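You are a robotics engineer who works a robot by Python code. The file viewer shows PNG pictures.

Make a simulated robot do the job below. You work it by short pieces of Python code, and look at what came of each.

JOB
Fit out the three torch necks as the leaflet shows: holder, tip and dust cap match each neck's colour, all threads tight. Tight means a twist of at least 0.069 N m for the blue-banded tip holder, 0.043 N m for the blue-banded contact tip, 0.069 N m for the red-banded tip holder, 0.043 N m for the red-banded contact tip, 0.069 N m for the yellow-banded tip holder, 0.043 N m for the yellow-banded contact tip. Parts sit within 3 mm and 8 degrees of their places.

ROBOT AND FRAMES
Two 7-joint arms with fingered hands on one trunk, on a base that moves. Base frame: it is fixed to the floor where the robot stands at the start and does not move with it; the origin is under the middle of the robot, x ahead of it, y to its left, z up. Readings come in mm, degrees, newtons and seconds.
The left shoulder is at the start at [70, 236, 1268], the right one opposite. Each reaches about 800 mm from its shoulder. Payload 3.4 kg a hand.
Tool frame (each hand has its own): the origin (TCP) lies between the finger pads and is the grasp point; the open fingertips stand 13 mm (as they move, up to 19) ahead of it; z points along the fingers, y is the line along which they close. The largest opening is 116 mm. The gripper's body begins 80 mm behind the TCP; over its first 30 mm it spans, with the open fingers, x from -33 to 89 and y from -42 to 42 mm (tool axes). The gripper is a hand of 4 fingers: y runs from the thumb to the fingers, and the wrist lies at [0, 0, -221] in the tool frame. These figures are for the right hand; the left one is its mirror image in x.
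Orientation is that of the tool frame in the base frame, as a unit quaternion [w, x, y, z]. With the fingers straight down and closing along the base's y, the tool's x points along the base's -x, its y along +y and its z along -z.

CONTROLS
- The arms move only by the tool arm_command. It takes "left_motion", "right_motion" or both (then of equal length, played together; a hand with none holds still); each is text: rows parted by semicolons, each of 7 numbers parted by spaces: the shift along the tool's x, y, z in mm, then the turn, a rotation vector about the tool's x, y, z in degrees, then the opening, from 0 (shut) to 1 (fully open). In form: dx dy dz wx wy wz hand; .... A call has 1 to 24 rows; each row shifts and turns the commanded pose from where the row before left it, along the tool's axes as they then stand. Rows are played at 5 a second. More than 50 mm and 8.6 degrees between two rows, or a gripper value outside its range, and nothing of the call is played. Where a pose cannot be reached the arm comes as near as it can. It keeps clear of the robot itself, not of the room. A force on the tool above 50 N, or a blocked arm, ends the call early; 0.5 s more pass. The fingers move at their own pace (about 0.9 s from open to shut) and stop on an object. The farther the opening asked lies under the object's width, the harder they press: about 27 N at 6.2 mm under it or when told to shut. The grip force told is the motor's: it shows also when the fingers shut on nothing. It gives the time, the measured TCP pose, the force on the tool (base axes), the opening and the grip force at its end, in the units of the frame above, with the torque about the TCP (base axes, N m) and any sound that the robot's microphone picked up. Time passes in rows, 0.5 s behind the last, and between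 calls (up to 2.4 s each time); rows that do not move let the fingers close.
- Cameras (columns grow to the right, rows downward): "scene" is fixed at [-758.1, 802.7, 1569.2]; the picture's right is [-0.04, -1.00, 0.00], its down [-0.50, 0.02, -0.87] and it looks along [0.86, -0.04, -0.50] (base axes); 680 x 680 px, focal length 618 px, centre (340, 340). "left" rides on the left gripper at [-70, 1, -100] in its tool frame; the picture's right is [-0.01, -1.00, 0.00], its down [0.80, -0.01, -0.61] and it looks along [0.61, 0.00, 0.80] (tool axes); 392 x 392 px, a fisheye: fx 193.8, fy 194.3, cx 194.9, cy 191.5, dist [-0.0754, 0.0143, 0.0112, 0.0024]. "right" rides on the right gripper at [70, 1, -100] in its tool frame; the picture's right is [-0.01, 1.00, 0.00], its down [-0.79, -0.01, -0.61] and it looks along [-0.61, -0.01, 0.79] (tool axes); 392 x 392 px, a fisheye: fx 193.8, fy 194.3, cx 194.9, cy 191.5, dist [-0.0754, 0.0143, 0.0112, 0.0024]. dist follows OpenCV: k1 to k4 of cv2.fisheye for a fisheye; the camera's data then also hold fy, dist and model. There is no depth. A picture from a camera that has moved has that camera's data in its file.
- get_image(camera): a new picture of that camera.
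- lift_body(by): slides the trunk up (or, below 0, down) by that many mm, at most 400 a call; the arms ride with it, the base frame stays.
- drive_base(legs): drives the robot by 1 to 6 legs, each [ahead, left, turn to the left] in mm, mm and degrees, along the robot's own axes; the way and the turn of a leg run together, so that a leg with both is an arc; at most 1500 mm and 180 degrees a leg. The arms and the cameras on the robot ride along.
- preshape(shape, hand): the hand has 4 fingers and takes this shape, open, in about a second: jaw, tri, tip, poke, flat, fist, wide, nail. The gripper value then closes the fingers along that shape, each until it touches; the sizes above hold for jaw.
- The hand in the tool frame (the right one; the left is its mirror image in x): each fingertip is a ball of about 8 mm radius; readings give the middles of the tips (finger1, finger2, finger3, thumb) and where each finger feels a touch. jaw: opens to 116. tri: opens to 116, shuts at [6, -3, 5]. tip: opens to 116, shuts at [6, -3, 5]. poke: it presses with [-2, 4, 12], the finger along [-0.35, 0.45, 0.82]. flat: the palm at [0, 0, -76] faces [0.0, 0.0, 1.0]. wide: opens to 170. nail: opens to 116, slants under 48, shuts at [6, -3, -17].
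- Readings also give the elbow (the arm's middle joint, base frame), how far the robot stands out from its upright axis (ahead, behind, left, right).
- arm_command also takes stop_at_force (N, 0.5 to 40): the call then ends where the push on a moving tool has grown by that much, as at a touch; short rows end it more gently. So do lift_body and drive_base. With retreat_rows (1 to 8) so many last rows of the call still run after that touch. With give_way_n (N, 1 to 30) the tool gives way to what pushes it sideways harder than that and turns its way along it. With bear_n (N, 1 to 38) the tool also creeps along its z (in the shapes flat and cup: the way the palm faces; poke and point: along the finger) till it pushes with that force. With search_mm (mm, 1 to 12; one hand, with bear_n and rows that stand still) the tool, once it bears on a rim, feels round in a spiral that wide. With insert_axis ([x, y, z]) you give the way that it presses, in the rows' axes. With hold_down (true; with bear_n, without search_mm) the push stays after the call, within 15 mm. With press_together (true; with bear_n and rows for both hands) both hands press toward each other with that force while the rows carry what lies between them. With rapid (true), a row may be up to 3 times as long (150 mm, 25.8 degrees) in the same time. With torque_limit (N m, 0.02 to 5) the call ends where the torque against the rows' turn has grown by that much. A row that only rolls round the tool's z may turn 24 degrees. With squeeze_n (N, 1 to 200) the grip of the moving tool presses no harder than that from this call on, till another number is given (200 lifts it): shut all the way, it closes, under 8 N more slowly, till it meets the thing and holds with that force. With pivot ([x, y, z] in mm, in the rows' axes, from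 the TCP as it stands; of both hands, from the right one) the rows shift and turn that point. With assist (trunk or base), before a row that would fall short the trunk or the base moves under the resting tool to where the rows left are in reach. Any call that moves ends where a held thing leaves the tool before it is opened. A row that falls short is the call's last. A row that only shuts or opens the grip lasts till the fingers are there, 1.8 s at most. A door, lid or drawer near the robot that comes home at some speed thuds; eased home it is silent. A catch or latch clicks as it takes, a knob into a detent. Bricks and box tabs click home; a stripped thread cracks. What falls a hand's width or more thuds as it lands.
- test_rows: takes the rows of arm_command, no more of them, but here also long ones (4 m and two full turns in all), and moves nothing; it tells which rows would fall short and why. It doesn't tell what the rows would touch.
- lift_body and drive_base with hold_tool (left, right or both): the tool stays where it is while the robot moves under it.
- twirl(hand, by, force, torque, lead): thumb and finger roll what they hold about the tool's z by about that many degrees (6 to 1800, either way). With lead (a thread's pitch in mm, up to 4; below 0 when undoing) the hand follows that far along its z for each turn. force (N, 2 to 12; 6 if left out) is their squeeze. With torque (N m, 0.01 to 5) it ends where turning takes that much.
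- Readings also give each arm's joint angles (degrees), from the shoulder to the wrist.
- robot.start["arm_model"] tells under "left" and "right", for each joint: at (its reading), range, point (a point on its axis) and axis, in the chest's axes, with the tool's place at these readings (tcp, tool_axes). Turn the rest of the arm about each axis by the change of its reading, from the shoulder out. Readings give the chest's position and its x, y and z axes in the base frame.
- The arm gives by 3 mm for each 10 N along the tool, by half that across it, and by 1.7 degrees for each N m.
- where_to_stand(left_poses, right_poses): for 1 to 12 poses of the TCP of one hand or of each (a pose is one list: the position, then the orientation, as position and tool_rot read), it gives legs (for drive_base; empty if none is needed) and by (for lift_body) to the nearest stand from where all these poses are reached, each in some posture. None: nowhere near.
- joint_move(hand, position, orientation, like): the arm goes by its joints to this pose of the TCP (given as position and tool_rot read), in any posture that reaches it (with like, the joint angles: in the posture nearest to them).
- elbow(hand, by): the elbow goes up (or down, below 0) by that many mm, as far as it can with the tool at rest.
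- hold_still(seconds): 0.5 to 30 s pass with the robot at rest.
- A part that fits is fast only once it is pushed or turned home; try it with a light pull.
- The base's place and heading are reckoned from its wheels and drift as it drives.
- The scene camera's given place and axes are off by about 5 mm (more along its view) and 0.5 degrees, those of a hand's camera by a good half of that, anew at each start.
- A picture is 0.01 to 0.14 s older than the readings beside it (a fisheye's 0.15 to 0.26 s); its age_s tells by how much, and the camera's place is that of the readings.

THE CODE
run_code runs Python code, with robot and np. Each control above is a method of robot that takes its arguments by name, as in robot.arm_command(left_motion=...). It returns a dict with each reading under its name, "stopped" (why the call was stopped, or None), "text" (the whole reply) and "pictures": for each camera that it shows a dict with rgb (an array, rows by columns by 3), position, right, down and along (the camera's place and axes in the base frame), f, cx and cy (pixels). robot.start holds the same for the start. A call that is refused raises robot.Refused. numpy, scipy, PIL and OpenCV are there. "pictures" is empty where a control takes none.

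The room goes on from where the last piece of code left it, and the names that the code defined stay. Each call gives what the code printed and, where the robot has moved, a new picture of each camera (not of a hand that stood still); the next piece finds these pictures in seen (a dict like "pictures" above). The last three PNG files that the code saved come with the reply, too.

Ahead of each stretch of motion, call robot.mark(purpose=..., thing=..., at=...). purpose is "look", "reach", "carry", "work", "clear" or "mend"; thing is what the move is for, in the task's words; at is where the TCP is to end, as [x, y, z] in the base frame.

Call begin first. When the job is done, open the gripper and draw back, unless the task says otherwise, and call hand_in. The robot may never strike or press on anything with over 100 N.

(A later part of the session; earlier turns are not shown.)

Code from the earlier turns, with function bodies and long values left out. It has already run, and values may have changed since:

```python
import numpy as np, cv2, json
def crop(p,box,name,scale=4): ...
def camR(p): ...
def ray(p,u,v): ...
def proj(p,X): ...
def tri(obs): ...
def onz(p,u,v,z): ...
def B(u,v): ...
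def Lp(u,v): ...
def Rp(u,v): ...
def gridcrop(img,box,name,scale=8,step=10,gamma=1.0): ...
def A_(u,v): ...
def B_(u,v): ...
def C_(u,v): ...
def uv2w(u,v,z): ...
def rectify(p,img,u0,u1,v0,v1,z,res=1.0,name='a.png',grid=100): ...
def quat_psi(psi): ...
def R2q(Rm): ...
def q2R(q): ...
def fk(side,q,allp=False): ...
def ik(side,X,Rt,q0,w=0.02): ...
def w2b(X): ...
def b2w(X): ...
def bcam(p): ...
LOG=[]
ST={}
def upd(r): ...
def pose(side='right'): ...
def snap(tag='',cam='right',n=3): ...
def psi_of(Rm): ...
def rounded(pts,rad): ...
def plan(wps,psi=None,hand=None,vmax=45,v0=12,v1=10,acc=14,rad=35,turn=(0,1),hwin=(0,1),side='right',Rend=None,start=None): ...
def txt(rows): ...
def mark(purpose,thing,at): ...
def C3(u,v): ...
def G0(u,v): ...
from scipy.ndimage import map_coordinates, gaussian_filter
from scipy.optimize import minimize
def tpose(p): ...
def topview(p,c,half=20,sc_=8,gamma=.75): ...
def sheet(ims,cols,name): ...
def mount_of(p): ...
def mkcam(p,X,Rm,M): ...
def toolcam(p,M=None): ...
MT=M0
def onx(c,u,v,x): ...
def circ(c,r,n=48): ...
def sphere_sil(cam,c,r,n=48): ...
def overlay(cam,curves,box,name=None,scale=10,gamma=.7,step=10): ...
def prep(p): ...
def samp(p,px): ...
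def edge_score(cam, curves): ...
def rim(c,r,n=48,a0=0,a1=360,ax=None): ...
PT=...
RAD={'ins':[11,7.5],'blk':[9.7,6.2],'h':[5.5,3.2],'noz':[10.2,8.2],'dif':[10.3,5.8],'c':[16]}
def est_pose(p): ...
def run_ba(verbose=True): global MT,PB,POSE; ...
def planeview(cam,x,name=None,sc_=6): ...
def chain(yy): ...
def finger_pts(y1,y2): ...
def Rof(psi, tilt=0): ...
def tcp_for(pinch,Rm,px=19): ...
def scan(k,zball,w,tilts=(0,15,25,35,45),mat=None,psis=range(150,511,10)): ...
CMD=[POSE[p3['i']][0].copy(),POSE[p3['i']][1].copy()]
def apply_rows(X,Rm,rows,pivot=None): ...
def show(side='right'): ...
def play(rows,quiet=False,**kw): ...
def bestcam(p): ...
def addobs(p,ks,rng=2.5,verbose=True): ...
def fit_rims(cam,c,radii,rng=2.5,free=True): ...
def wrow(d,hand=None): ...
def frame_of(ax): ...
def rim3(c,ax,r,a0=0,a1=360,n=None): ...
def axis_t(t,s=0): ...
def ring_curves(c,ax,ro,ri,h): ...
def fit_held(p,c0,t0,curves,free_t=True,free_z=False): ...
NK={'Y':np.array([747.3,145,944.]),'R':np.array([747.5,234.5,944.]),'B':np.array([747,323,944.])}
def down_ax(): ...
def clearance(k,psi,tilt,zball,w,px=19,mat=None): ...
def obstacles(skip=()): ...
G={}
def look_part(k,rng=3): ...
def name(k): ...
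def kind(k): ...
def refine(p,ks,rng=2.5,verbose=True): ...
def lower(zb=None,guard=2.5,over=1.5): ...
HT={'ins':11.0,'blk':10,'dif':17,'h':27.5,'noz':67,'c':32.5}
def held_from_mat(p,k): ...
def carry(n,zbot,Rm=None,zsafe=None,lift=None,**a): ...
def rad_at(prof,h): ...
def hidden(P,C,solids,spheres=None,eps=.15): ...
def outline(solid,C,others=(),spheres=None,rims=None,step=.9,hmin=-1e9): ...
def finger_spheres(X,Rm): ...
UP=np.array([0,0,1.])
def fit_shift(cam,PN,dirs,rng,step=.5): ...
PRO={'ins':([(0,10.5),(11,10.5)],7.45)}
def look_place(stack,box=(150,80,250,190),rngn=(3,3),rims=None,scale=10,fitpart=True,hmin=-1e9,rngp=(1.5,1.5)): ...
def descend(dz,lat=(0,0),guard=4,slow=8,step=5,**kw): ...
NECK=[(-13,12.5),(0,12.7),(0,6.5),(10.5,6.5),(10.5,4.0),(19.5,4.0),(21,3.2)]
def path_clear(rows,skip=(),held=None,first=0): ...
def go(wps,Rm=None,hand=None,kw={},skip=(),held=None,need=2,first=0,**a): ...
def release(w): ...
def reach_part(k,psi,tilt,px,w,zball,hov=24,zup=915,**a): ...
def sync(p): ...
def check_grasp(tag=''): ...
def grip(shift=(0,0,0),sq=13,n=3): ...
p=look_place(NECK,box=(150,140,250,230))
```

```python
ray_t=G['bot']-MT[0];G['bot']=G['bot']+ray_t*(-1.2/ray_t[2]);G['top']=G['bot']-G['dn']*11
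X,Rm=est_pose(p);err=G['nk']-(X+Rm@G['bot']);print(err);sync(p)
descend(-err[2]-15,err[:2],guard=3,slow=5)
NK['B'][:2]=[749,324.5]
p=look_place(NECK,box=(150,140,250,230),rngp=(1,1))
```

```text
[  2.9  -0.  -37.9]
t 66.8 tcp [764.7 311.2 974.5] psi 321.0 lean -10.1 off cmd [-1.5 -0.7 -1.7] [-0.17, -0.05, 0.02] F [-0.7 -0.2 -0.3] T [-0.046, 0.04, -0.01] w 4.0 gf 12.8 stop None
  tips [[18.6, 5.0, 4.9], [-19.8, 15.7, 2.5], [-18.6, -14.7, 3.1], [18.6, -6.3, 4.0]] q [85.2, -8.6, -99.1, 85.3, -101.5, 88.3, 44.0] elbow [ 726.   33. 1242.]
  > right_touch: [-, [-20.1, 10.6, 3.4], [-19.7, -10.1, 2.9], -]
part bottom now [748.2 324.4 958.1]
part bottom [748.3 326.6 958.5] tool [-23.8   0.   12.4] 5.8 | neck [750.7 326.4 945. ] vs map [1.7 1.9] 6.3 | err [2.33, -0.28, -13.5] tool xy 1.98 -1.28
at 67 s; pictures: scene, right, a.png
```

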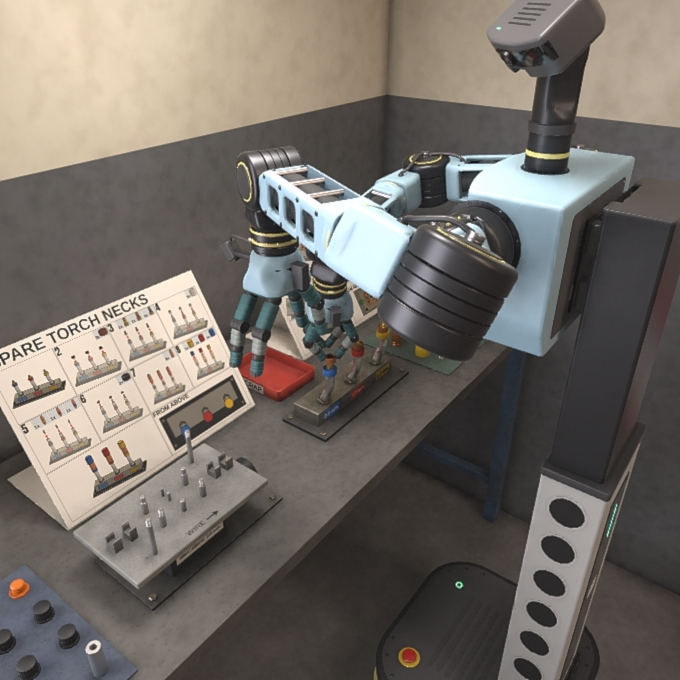

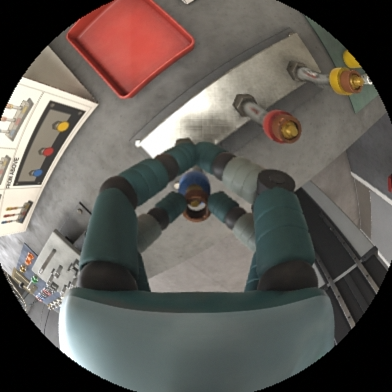

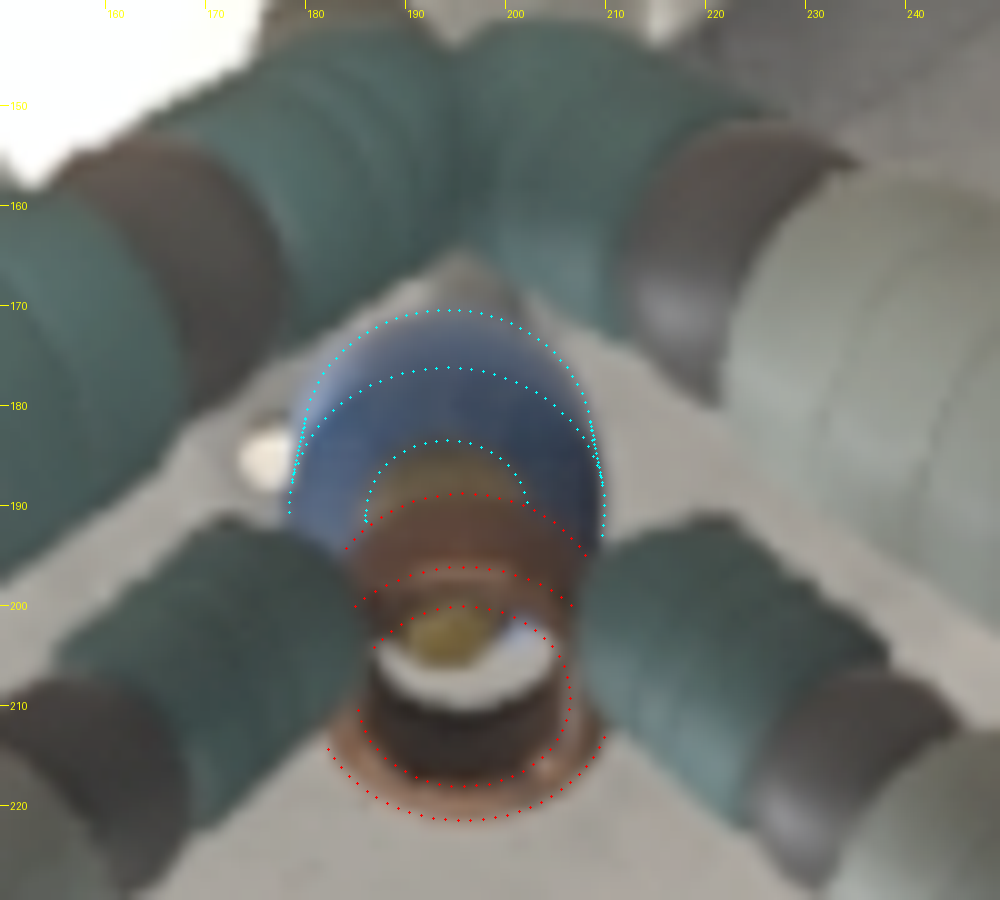

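```python
sync(p);e=G['err']
rows=[wrow([e[0]*.9,e[1]*.9,-.7]),wrow([0,0,-1.5])]+[wrow([0,0,-2.5])]*6
play(rows,stop_at_force=4)
p=snap('seat B');X,Rm=est_pose(p);cam=mkcam(p,X,Rm,MT);print(X+Rm@G['bot'])
overlay(cam,[outline((G['nk'],UP,NECK,0),cam['position'])[0]],(150,140,250,230),'a.png',10,.7)
```

```text
(cmd was [767.3 312.6 958.1] )
t 69.2 tcp [768.4 310.3 960.3] psi 321.0 lean -10.1 off cmd [0. 0. 0.] [-0.17, -0.05, 0.02] F [-1.4 -0.4  0.2] T [0.006, -0.008, 0.04] w 4.1 gf 13.0 stop stopped in row 8 (right hand): the force on the tool changed by as much as was asked; the commanded pose now lies on the row's line, as far along as the tool got
  tips [[18.6, 5.0, 4.9], [-19.8, 15.7, 2.5], [-19.1, -13.7, 3.1], [18.6, -6.3, 4.0]] q [83.9, -8.9, -100.5, 83.9, -102.5, 86.8, 43.3] elbow [ 726.   33. 1235.]
  > right_touch: [-, [-20.0, 9.3, 2.4], [-19.8, -8.4, 3.1], -]
  > stopped in row 8 (right hand): the force on the tool changed by as much as was asked; the commanded pose now lies on the row's line, as far along as the tool got
[752.  324.7 944.6]
at 69 s; pictures: scene, right, a.png
```

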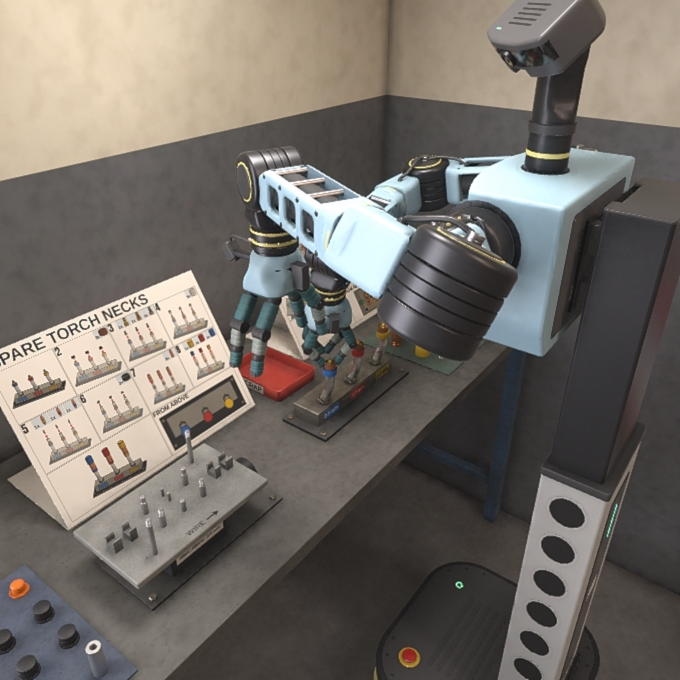

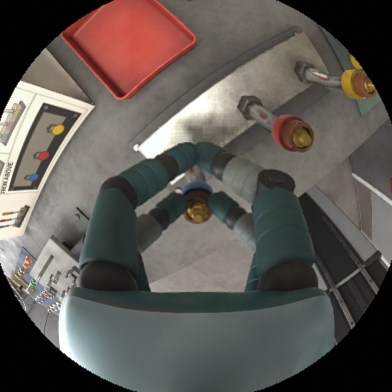

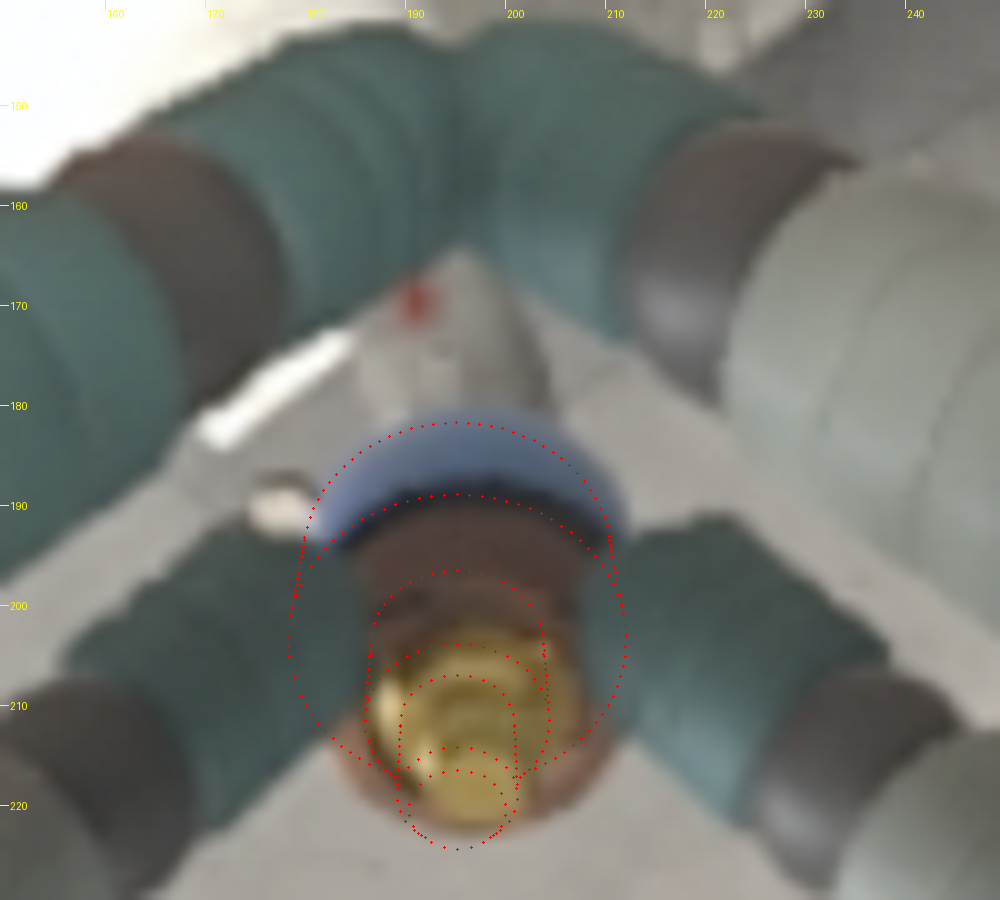

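```python
NK['B'][:2]=[750.5,325.0]
for k in('hY','hR','hB'): scan(k,844,20,tilts=(0,),psis=range(250,441,10))
pa=[q for q in LOG if q['tag']=='at ins1'][0];pb=[q for q in LOG if q['tag']=='hover ins1'][0]
HOLD=[(0,8.2),(10,8.2),(10,5.6),(27.5,5.4)]
ims=[]
for q,k in((pb,'hY'),(pa,'hY'),(pb,'hR'),(pa,'hR')):
    cam=bestcam(q);b=np.array(PT[k])-[0,0,27.5]
    if q is pa:
        c,_,_=fit_rims(cam,PT[k],RAD['h']);b=c-[0,0,27.5]
    pc=proj(cam,b+[0,0,14]).astype(int);box=(pc[0]-25,pc[1]-25,pc[0]+25,pc[1]+25)
    ims.append(overlay(cam,[],box,None,7,.7));ims.append(overlay(cam,[outline((b,UP,HOLD,3.1),cam['position'])[0]],box,None,7,.7))
sheet(ims,4,'a.png')
```

```text
hY        250 260 270 280 290 300 310 320 330 340 350   0  10  20  30  40  50  60  70  80
px 19 t  0   3   4   6   4   3   3   4   5   4   5   7   6   5   4   5  10  10   7   6   8
px-19 t  0   6   8  12  17  24  27  26  26  23  21  20  21  17  12   7   3   4   3   3   4
hR        250 260 270 280 290 300 310 320 330 340 350   0  10  20  30  40  50  60  70  80
px 19 t  0  33  28  24  23  25  18  12   9  12  17  23  28  29  27  22  16  11  10  13  20
px-19 t  0  10   6   5   6  10  17  26  38  48  51  54  58  57  56  53  49  45  39  33  28
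hB        250 260 270 280 290 300 310 320 330 340 350   0  10  20  30  40  50  60  70  80
px 19 t  0  16  17  16  13  14  16  17  15  13  12  11  12  13  11   6   2   1   1   1   1
px-19 t  0   1   1   1   1   1   1   4  10  13  12  11   6   2   1   6  14  13  14  16  17
at 69 s; pictures: a.png
```

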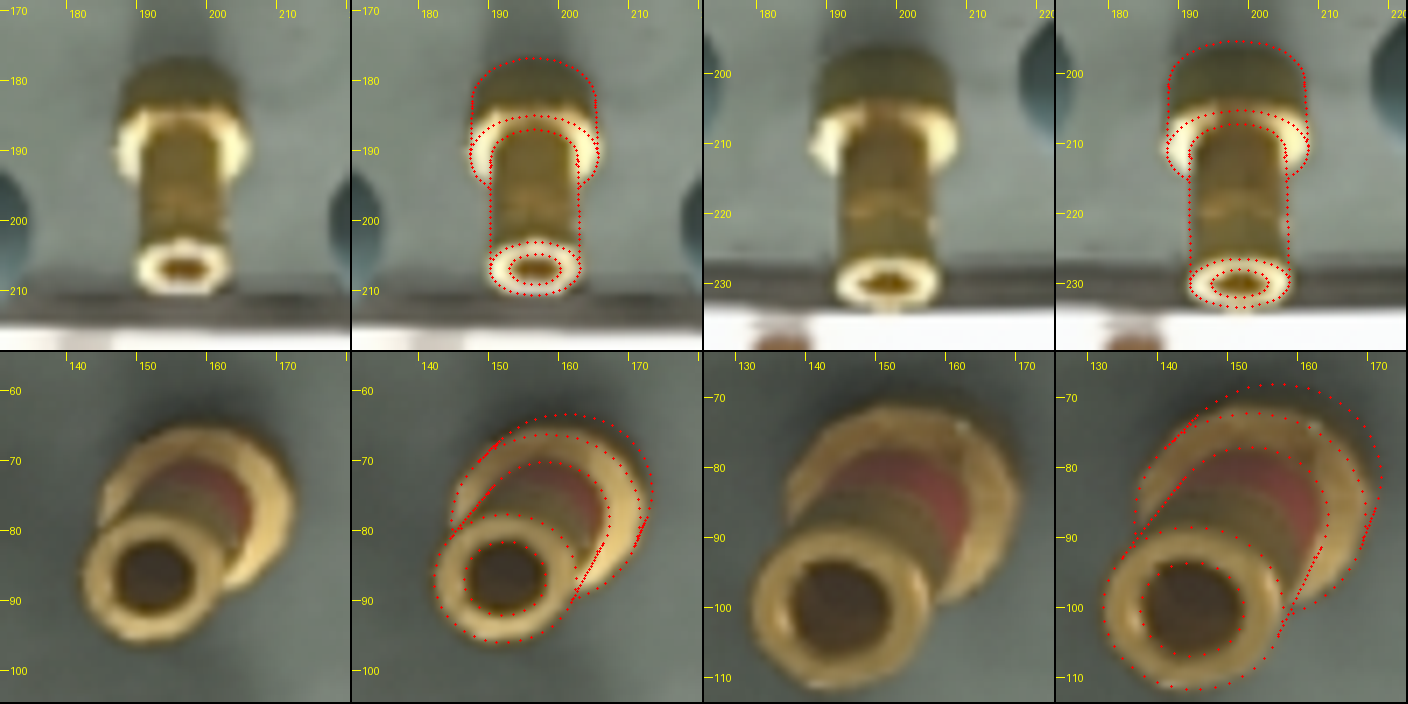

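```python
PRO['h']=([(0,8.2),(9.7,8.2),(9.7,5.55),(27.3,5.45)],3.15);HT['h']=27.3;RAD['h']=[5.35,3.15]
release(28)
CMD[0]=pose()[0]*.5+CMD[0]*.5
p=reach_part('hR',365,0,19,22,844.5,hov=24,zup=925)
```

```text
rows 20 clear 13.1 ('B', 2)
t 75.4 tcp [ 827.6 -334.1  875.5] psi 4.9 lean -0.1 off cmd [-0.5 -0.   2. ] [-0.19, -0.17, -0.06] F [0.3 0.5 0.9] T [0.0, 0.0, -0.01] w 22.8 gf 0.0 stop None
  tips [[19.0, 19.1, 4.2], [-19.3, 19.2, 3.8], [-18.9, -19.4, 4.4], [17.9, -19.8, 5.5]] q [78.0, 73.8, -107.4, 71.9, -84.1, 61.2, -98.0] elbow [ 557. -289. 1238.]
hR seen [ 847.8 -331.2  851.4] vs map [0.8 1.2] radii [5.2 3.2] score 5.9 pinch [ 846.1 -331.6  870.3]
at 75 s; pictures: scene, right, a.png
```

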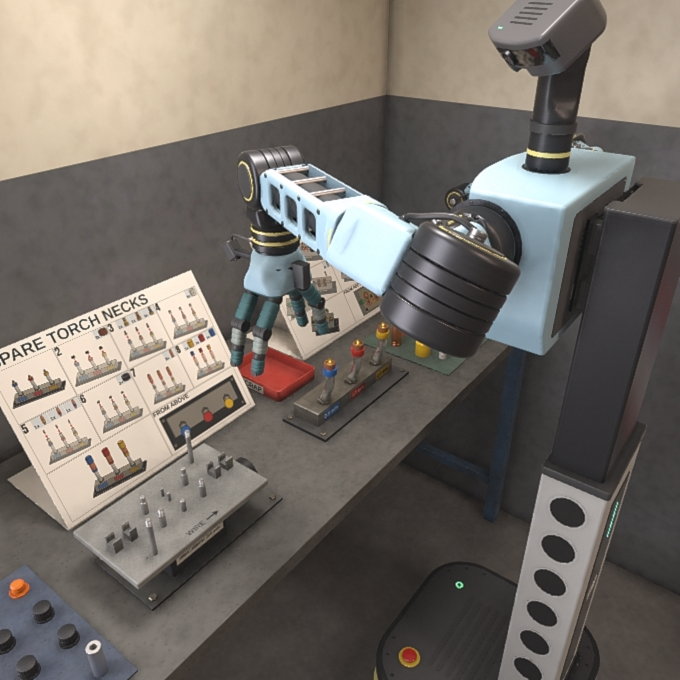

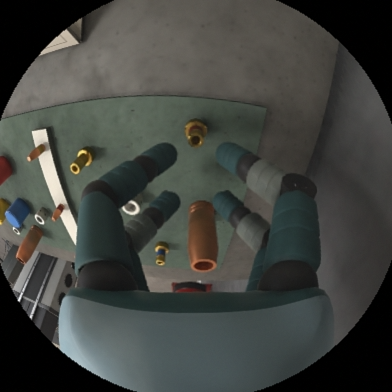

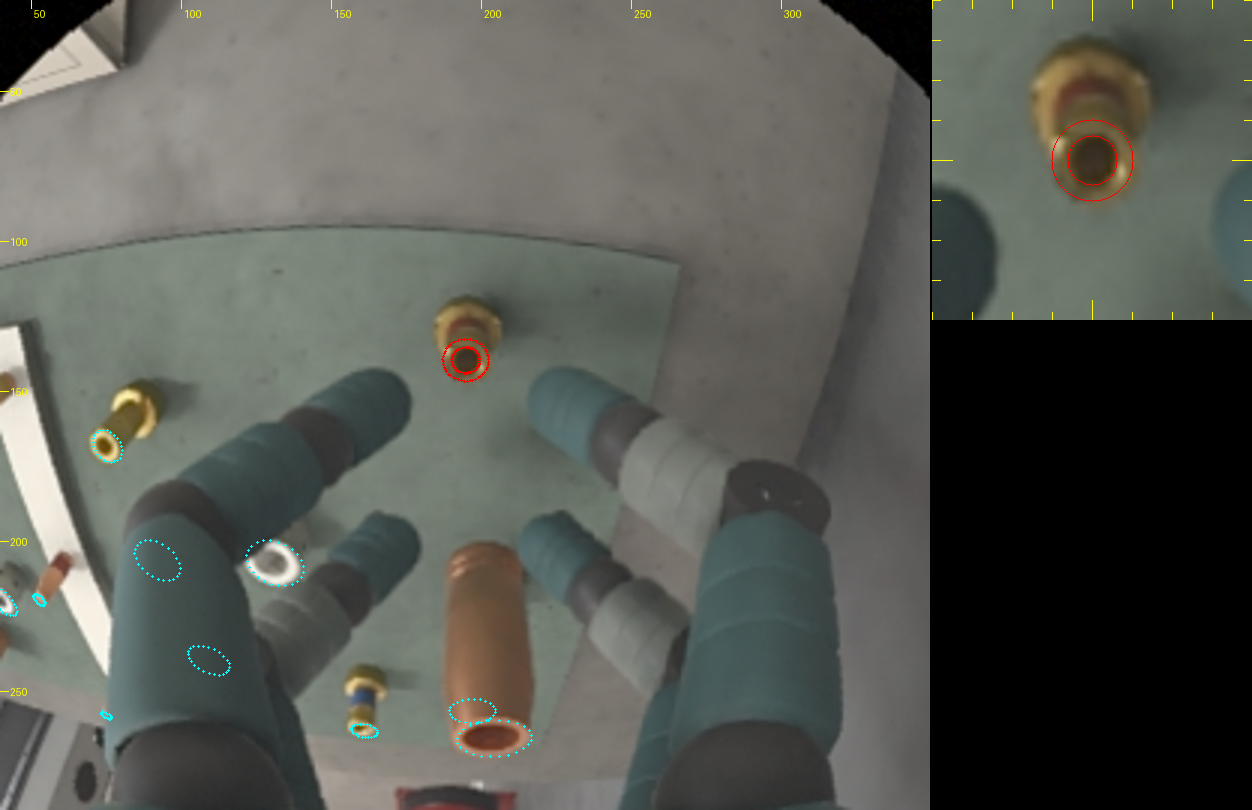

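```python
refine(p,['hR','hY','noz1']);sync(p)
lower(844.5,over=0)
p=check_grasp()
```

```text
hR [ 847.8 -331.2  851.4] [0.8 1.2 0. ] [5.16, 3.17] 5.9
hY [ 821.4 -229.5  851.4] [0.1 1.2 0. ] [5.26, 2.92] 10.8
noz1 [ 760.1 -344.6  891.9] [0.9 1.1 0. ] [10.69, 7.69] 7.2
resid {'hR': [0.01, 0.16], 'hY': [0.03, -0.21], 'noz1': [0.05, 0.06]} pose shift [-0.3 -0.7  0.1] mount [ 69.7   0.3 -97.9]
move [  1.4   0.3 -25.9]
t 77.3 tcp [ 828.3 -333.   848.7] psi 4.9 lean -0.1 off cmd [-0.   0.6 -0.8] [-0.19, -0.17, -0.06] F [-0.1  0.2 -0.3] T [0.022, 0.005, 0.0] w 22.8 gf 0.2 stop None
  tips [[19.0, 19.1, 4.2], [-19.3, 19.2, 3.8], [-18.9, -19.4, 4.4], [17.9, -19.8, 5.5]] q [74.3, 70.7, -107.8, 68.1, -82.3, 57.6, -99.2] elbow [ 570. -284. 1229.]
part top [ 846.8 -332.2  851.1] [5.2 3.1] 6.7 pinch [ 846.5 -330.2  844. ] d [ 0.4 -2.1  7.2] in tool [19.2  2.1 -2.2]
at 77 s; pictures: scene, right, a.png
```

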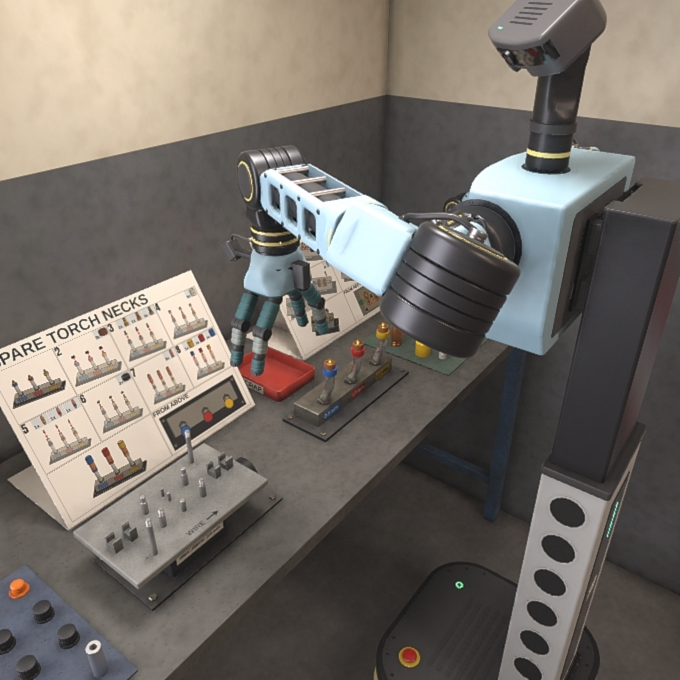

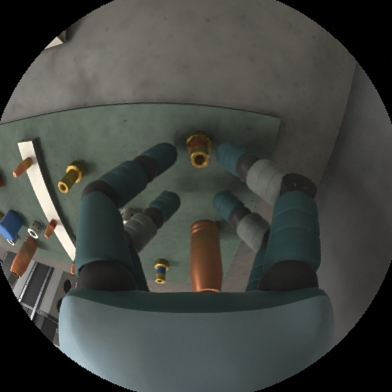

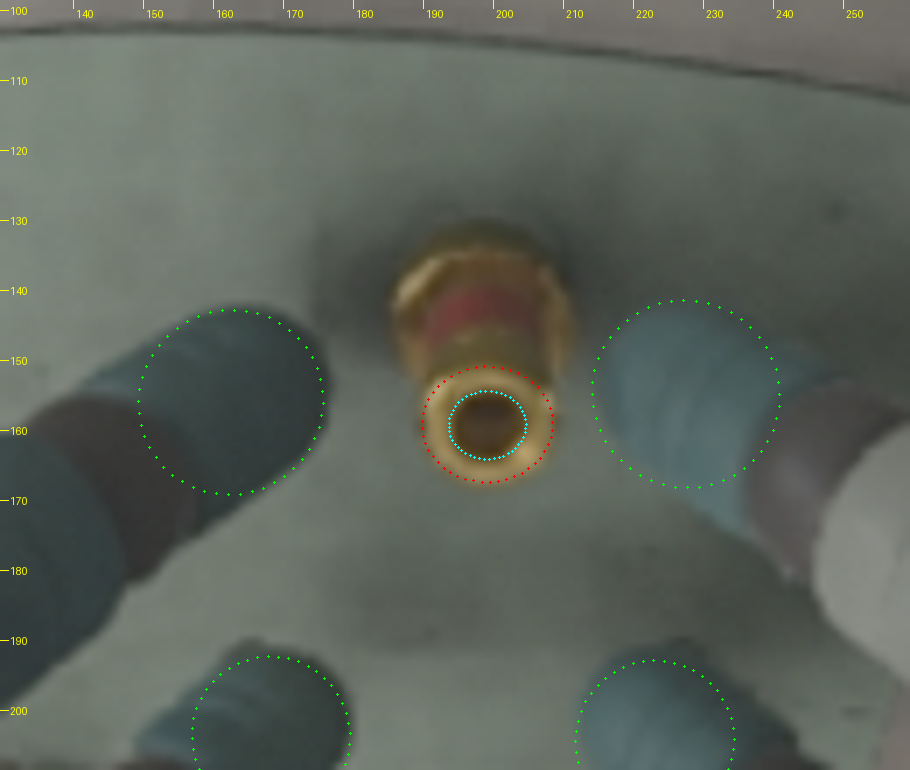

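```python
p=grip(CMD[1]@[0.1,1.5,0],sq=14)
G['above']=7.0;held_from_mat(p,'hR')
X,Rm=est_pose(p);cam=mkcam(p,X,Rm,MT)
overlay(cam,[outline((X+Rm@G['bot'],UP,*PRO['h']),cam['position'])[0]],(160,115,235,185),'b.png',12,.7)
```

```text
t 79.2 tcp [ 828.2 -334.1  849.9] psi 4.9 lean -0.1 off cmd [-0.3  1.1  0.4] [-0.19, -0.17, -0.06] F [-0.   0.6  0.5] T [-0.017, -0.027, 0.02] w 4.0 gf 14.5 stop None
  tips [[19.5, 13.5, 3.8], [-19.3, 6.2, 4.6], [-19.2, -4.5, 4.0], [17.6, -8.3, 3.4]] q [74.2, 70.6, -107.6, 67.5, -82.0, 57.7, -99.7] elbow [ 571. -283. 1228.]
  > right_mean force: [-0.29, 0.12, 0.19]
  > right_touch: [[18.4, 8.7, 4.6], -, -, [19.5, -3.4, 3.7]]
held top [18.7  2.9 -2. ] bottom [18.7  2.8 25.3] [3.2] 6.7
at 79 s; pictures: scene, right, a.png, b.png
```

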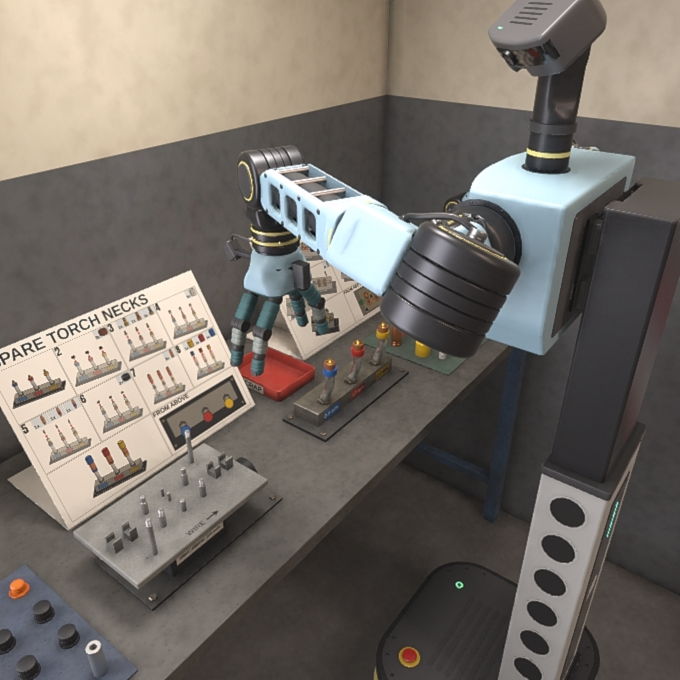

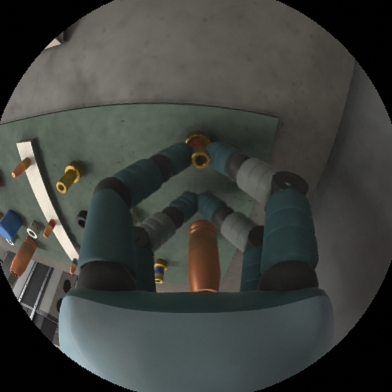

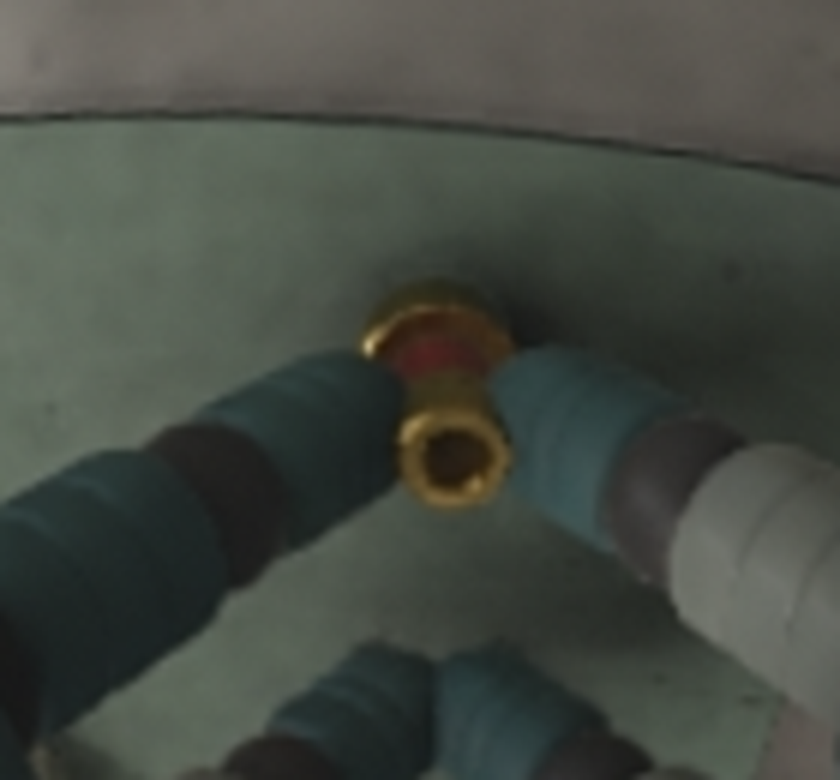

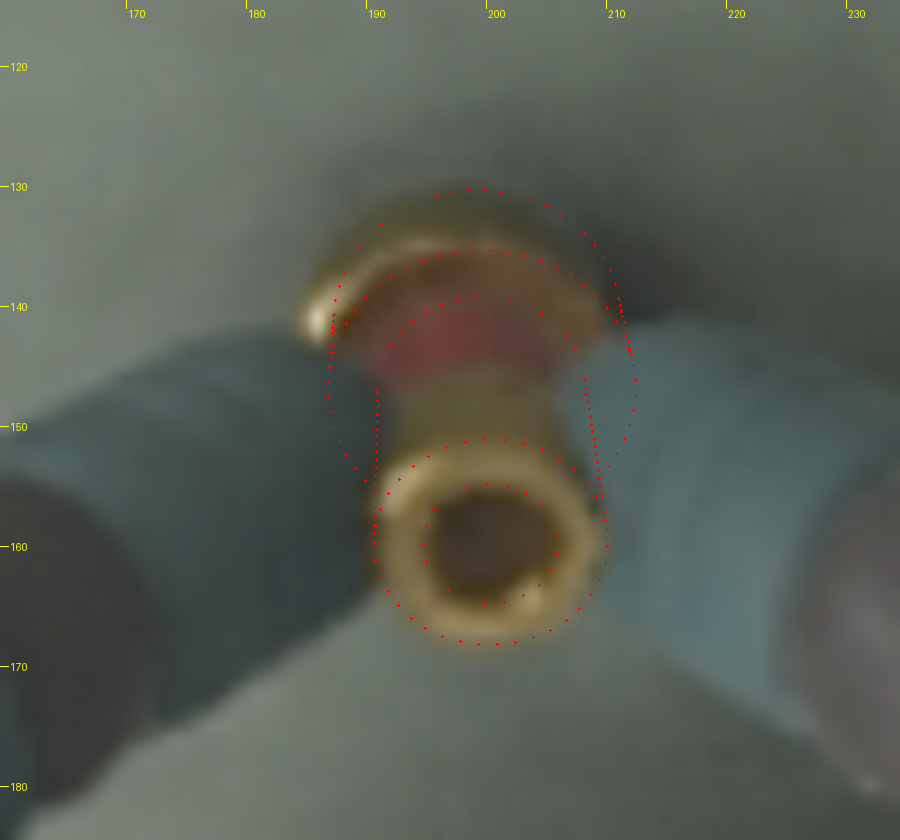

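```python
G['bot']=np.array([18.7,1.8,25.3])
carry('R',976,Rm=Rof(515),lift=930,turn=(.05,.97))
def fit_part(p,rngp=(1.5,1.5),tilt=True,verbose=True):
    k=G['k'];prep(p);cam=toolcam(p);C=cam['position'];sp=finger_spheres(np.zeros(3),np.eye(3));pr,ri=PRO[kind(k)];H=pr[-1][0]
    for it in range(2):
        top,dn=G['top'],G['dn'];P,N=outline((top+dn*H,-dn,pr,ri),C,(),sp,step=.7);w=((P-top)@dn/H)[:,None]
        def f(x): return -edge_score(cam,[(P+(1-w)*[x[0],x[1],0]+w*[x[2],x[3],0],N)])
        import itertools
        g=[np.arange(-r_,r_+.01,.5) for r_ in (rngp if it==0 else(0,0))]
        b=min(itertools.product(*g),key=lambda a:f([*a,*a]));x0=np.array([*b,*b])
        if tilt:
            g2=np.arange(-2,2.01,.5) if it==0 else [0]
            e=min(itertools.product(g2,g2),key=lambda a:f(x0+[0,0,*a]));x0=x0+[0,0,*e]
            e=min(itertools.product(g2,g2),key=lambda a:f(x0+[*a,0,0]));x0=x0+[*e,0,0]
            r=minimize(f,x0,method='Nelder-Mead',options=dict(xatol=.01,fatol=1e-4,initial_simplex=np.vstack([x0,x0+np.eye(4)*.25])));x=r.x
        else:
            r=minimize(lambda a:f([*a,*a]),x0[:2],method='Nelder-Mead',options=dict(xatol=.01,fatol=1e-4,initial_simplex=np.vstack([x0[:2],x0[:2]+np.eye(2)*.25])));x=np.r_[r.x,r.x]
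        nt=top+[x[0],x[1],0];nb=top+dn*H+[x[2],x[3],0];G['dn']=(nb-nt)/np.linalg.norm(nb-nt);G['top']=nt;G['bot']=nt+G['dn']*H
    wd=est_pose(p)[1]@G['dn']
    if verbose: print('in hand: top',G['top'].round(2).tolist(),'bot',G['bot'].round(2).tolist(),'tilt in tool',np.degrees(G['dn'][:2]).round(1),'tilt in world',np.degrees(wd[:2]).round(1),'%.1f'%-r.fun)
STK={'ins':[(-13,12.5),(0,12.7),(0,10.5),(11,10.5),(11,4.0),(19.5,4.0),(21,3.2)]}
p=snap('hover hR');fit_part(p)
p=look_place(STK['ins'],box=(155,95,240,180),fitpart=False)
```

```text
rows 21 clear 6.4 ('R', 20)
t 84.1 tcp [764.5 228.9 999.9] psi 154.6 lean 0.3 off cmd [ 0.3  3.7 -1.4] [-0.21, -0.27, -0.43] F [0.  0.  0.1] T [-0.027, 0.017, 0.0] w 3.7 gf 6.1 stop None
  tips [[18.7, 13.0, 3.4], [-18.9, 7.3, 4.0], [-19.0, -4.8, 3.6], [17.6, -8.3, 3.4]] q [90.0, 13.6, -98.5, 103.9, -92.4, 82.0, -154.4] elbow [ 734.  -72. 1268.]
  > right_touch: [[18.6, 7.2, 4.4], -, -, [18.8, -3.5, 4.2]]
in hand: top [19.39, 2.1, -1.99] bot [19.91, 0.41, 25.25] tilt in tool [ 1.1 -3.6] tilt in world [-2.3 -3. ] 6.9
part bottom [746.5 238.1 974.4] tool [19.9  0.4 25.3] 0.0 | neck [746.  239.6 945. ] vs map [-2.   4.8] 6.1 | err [-0.57, 1.56, -29.43] tool xy 1.19 1.21
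at 84 s; pictures: scene, right, a.png
```

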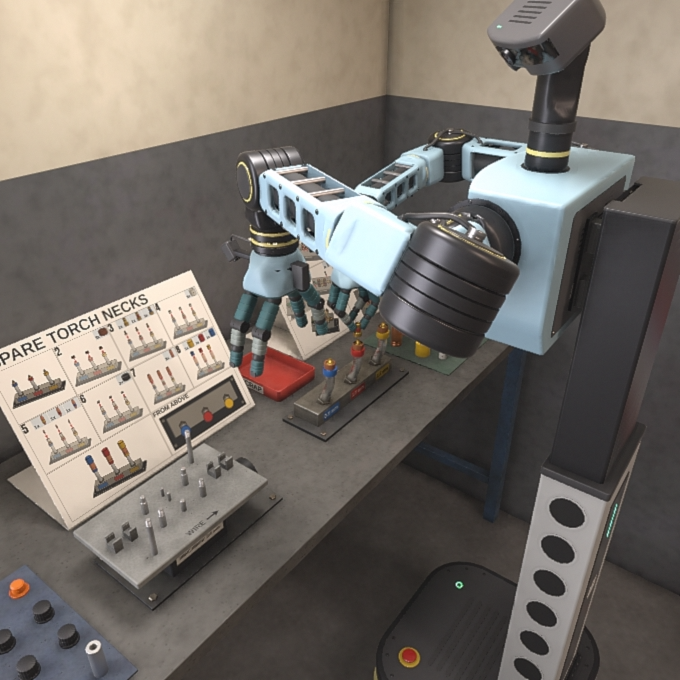

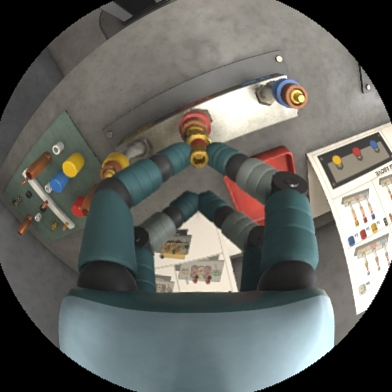

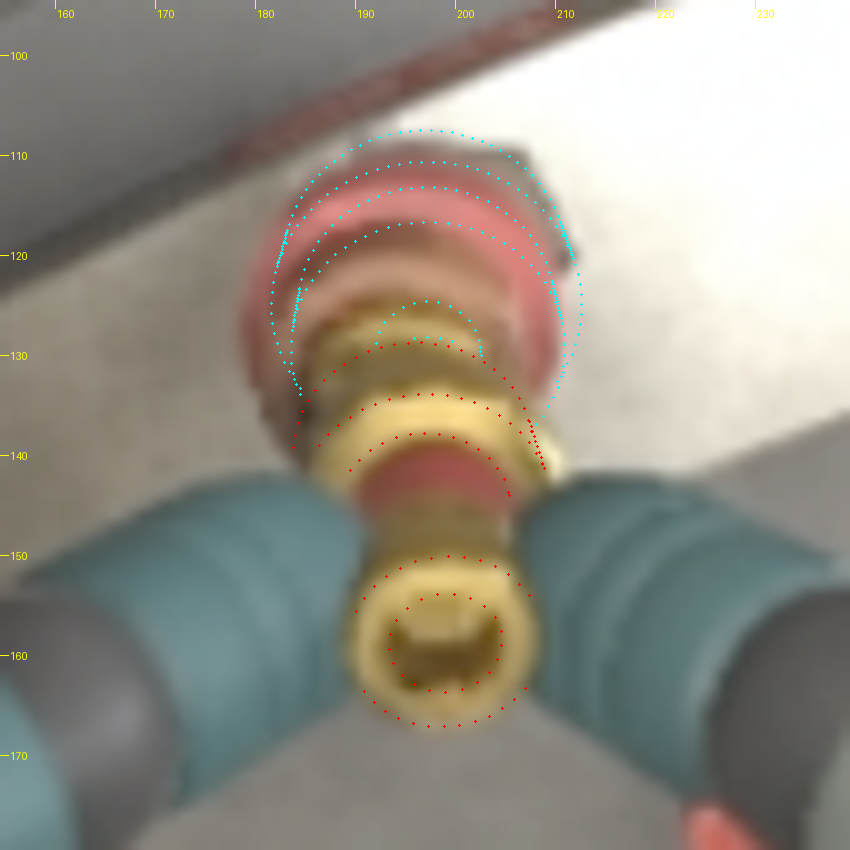

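```python
from scipy.ndimage import spline_filter
WL=[.35,1.3,1.3]
def prep(p):
    if 'fimg' not in p or p.get('fver')!=2:
        lab=cv2.cvtColor(((p['rgb']/255.)**.8).astype(np.float32),cv2.COLOR_RGB2Lab).astype(float)*2.55
        p['fimg']=[spline_filter(gaussian_filter(lab[...,c],.5),3) for c in range(3)];p['fver']=2
    return p['fimg']
def samp(p,px): return np.stack([map_coordinates(f,[px[...,1],px[...,0]],order=3,prefilter=False,mode='nearest')*w for f,w in zip(prep(p),p.get('wl',[1,.6,.6]))],-1)
def look_place(stack,box=None,rngn=(4,4),rims=None,scale=10,hmin=-1e9,rngp=(1.5,1.5),tilt=True,wl=WL,fitpart=True):
    k,n=G['k'],G['n'];p=snap('hover %s %s'%(k,n));prep(p)
    if fitpart: fit_part(p,rngp,tilt)
    X,Rm=est_pose(p);cam=mkcam(p,X,Rm,MT);C=cam['position'];cam['wl']=wl
    sp=finger_spheres(X,Rm);pr,ri=PRO[kind(k)]
    ex_=Rm[:,0]-UP*Rm[2,0];ex_/=np.linalg.norm(ex_);ey_=Rm[:,1]-UP*Rm[2,1]
    part=(X+Rm@G['bot'],-Rm@G['dn'],pr,ri);PN=outline(part,C,(),sp)
    nk=(NK[n].copy(),UP,stack,0)
    for it in range(2):
        QN=outline(nk,C,[part],sp,rims,hmin=hmin);d2,s2=fit_shift(cam,QN,[ex_,ey_],rngn if it==0 else(.5,.5));nk=(nk[0]+d2,)+nk[1:]
    G['err']=nk[0]-part[0];G['p']=p;G['nk']=nk[0];G['X']=X;G['nk_tool']=Rm.T@(nk[0]-X)
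    print('part bottom',part[0],'| neck',nk[0],'vs map',(nk[0]-NK[n])[:2],'%.1f'%s2,'| err',G['err'].round(2).tolist(),'tool xy',(G['err']@ex_).round(2),(G['err']@ey_).round(2))
    if box is None:
        a=proj(cam,np.vstack([PN[0],QN[0]]));lo=a.min(0).astype(int)-8;hi=a.max(0).astype(int)+8;box=(lo[0],lo[1],hi[0],hi[1]);scale=int(min(12,900/(hi[1]-lo[1])))
    sheet([overlay(cam,[],box,None,scale,.7),overlay(cam,[PN[0],QN[0]+d2],box,None,scale,.7)],2,'a.png')
    return p
p=look_place(STK['ins'])
```

```text
in hand: top [19.41, 2.05, -1.99] bot [19.97, 0.48, 25.26] tilt in tool [ 1.2 -3.3] tilt in world [-2.2 -2.7] 5.6
part bottom [746.5 238.2 974.4] | neck [746.6 236.9 945. ] vs map [-1.4  2.1] 4.8 | err [0.09, -1.26, -29.42] tool xy -0.62 -1.1
at 84 s; pictures: a.png
```

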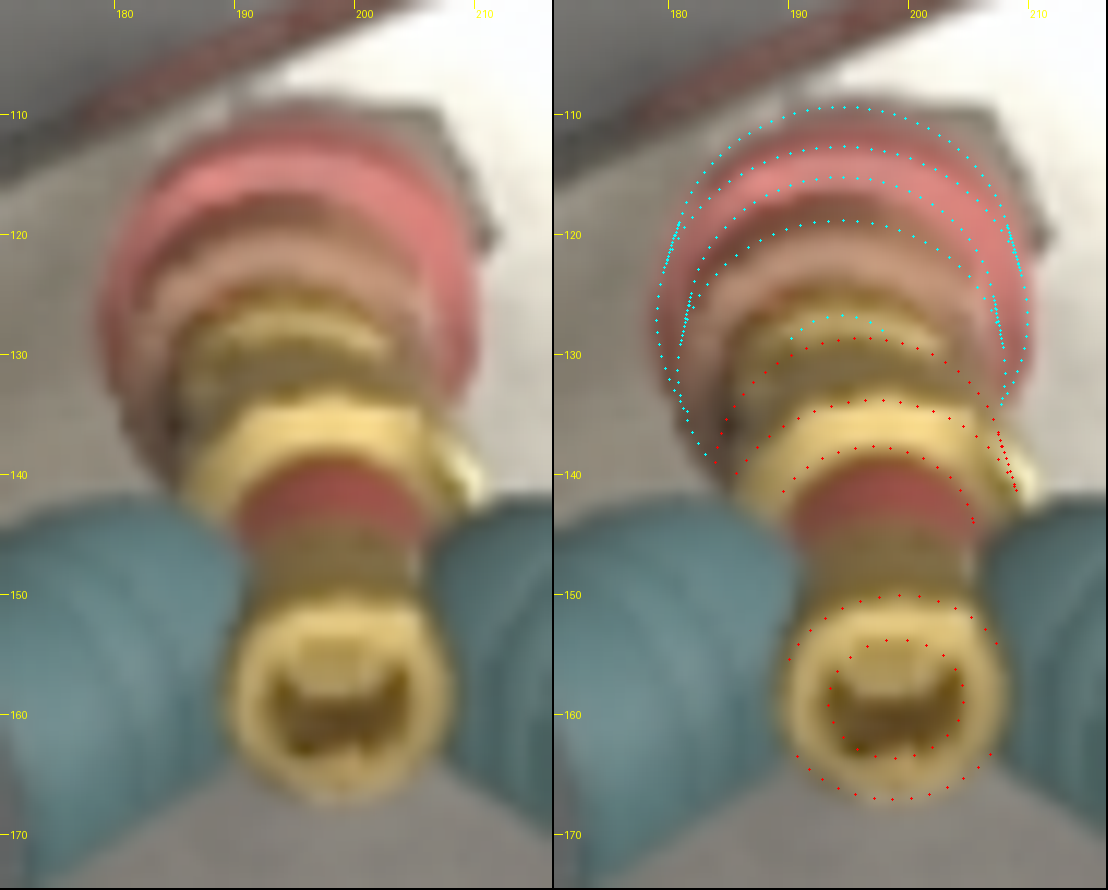

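```python
sync(p)
def tool_shift(x,y):
    Rm=CMD[1];ex_=Rm[:,0]-UP*Rm[2,0];ex_/=np.linalg.norm(ex_);return ex_*x+Rm[:,1]*y
d=tool_shift(-1.2,-1.3)
play([wrow(d*.7+[0,0,-3]),wrow(d*.3+[0,0,-2]),wrow([0,0,-1])],stop_at_force=3)
STK['ins']=[(-12,12.3),(0,12.7),(0,10.4),(11,10.4),(11,4.0),(19.5,4.0),(21,3.2)]
p=look_place(STK['ins'])
```

```text
t 85.6 tcp [765.  225.4 993.3] psi 154.5 lean 0.2 off cmd [ 0.3 -1.  -0.9] [-0.05, -0.25, -0.54] F [-0.1  0.2 -0.1] T [0.02, -0.009, -0.01] w 3.8 gf 6.2 stop None
  tips [[18.7, 13.0, 3.4], [-18.9, 7.3, 4.0], [-19.0, -4.8, 3.6], [17.6, -8.3, 3.4]] q [89.5, 14.1, -99.1, 104.1, -93.1, 81.3, -154.5] elbow [ 734.  -74. 1266.]
  > right_touch: [[18.9, 6.8, 3.6], -, -, [18.9, -3.6, 4.4]]
in hand: top [19.42, 1.83, -1.99] bot [19.75, 0.98, 25.29] tilt in tool [ 0.7 -1.8] tilt in world [-1.1 -1.5] 5.6
part bottom [748.1 235.1 968.9] | neck [746.1 235.3 945. ] vs map [-1.9  0.5] 4.8 | err [-2.01, 0.23, -23.89] tool xy 1.91 -0.65
at 86 s; pictures: scene, right, a.png
```

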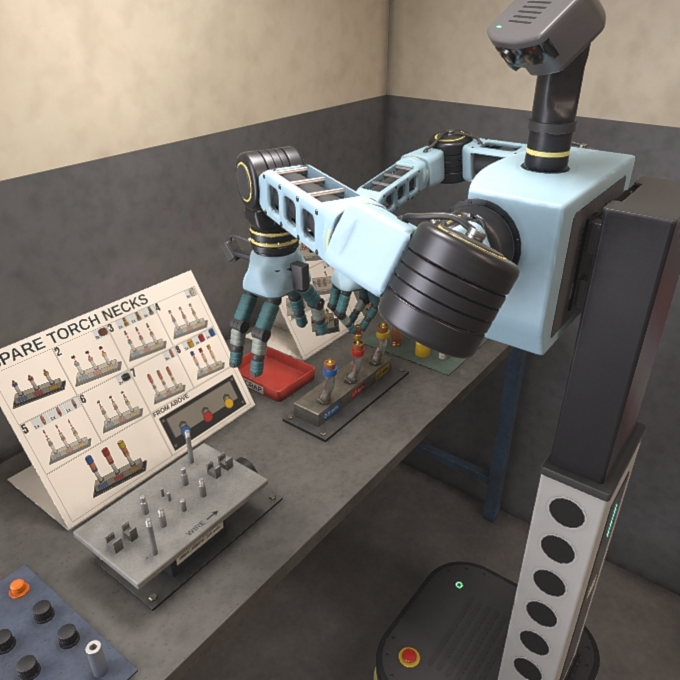

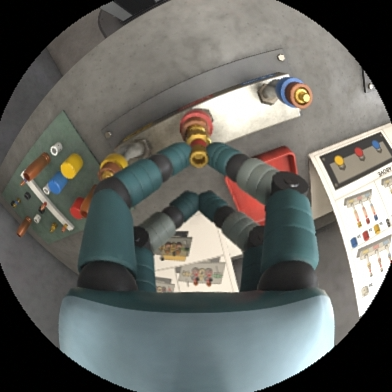

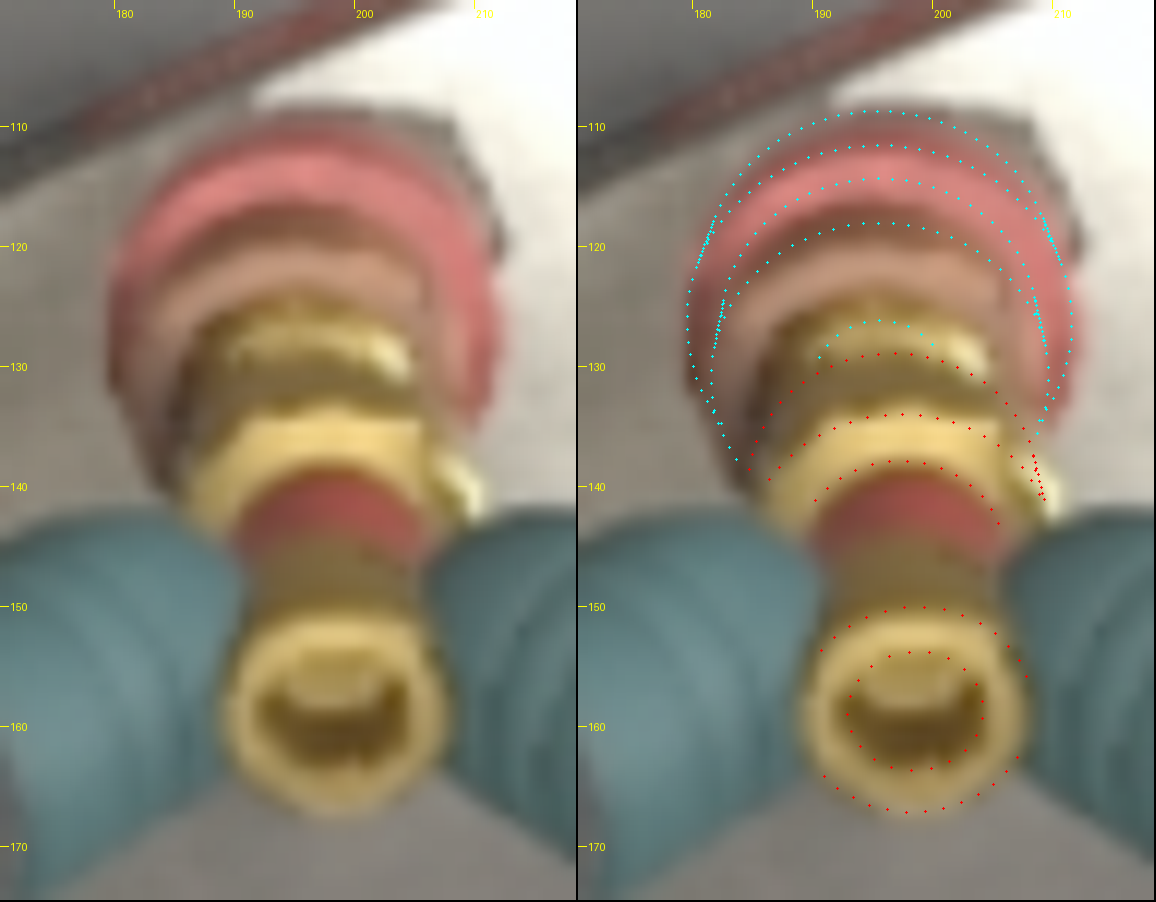

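```python
sync(p);d=tool_shift(1.1,-.5)
play([wrow(d+[0,0,-.8])]+[wrow([0,0,-1.5])]*9,stop_at_force=2.5)
p=look_place(STK['ins'])
```

```text
(cmd was [764. 226. 980.] )
t 87.7 tcp [765.1 225.6 986.7] psi 154.5 lean 0.3 off cmd [0. 0. 0.] [-0.21, -0.27, -0.54] F [ 2.3  2.  -0.2] T [0.022, 0.005, -0.03] w 3.4 gf 8.0 stop stopped in row 8 (right hand): the force on the tool changed by as much as was asked; the commanded pose now lies on the row's line, as far along as the tool got
  tips [[19.1, 12.5, 4.6], [-18.9, 7.3, 4.0], [-19.1, -4.3, 3.4], [18.4, -8.5, 3.8]] q [88.9, 14.3, -99.7, 104.3, -93.9, 80.7, -154.3] elbow [ 733.  -76. 1259.]
  > right_touch: [[19.3, 8.2, 3.4], -, -, [18.8, -2.9, 4.9]]
  > stopped in row 8 (right hand): the force on the tool changed by as much as was asked; the commanded pose now lies on the row's line, as far along as the tool got
in hand: top [19.66, 3.11, -1.99] bot [20.31, 2.93, 25.3] tilt in tool [ 1.4 -0.4] tilt in world [-1.1  0.1] 5.5
part bottom [747.8 236.7 961.4] | neck [747.  236.7 945. ] vs map [-1.   1.9] 5.0 | err [-0.81, -0.02, -16.4] tool xy 0.72 -0.37
at 88 s; pictures: scene, right, a.png
```

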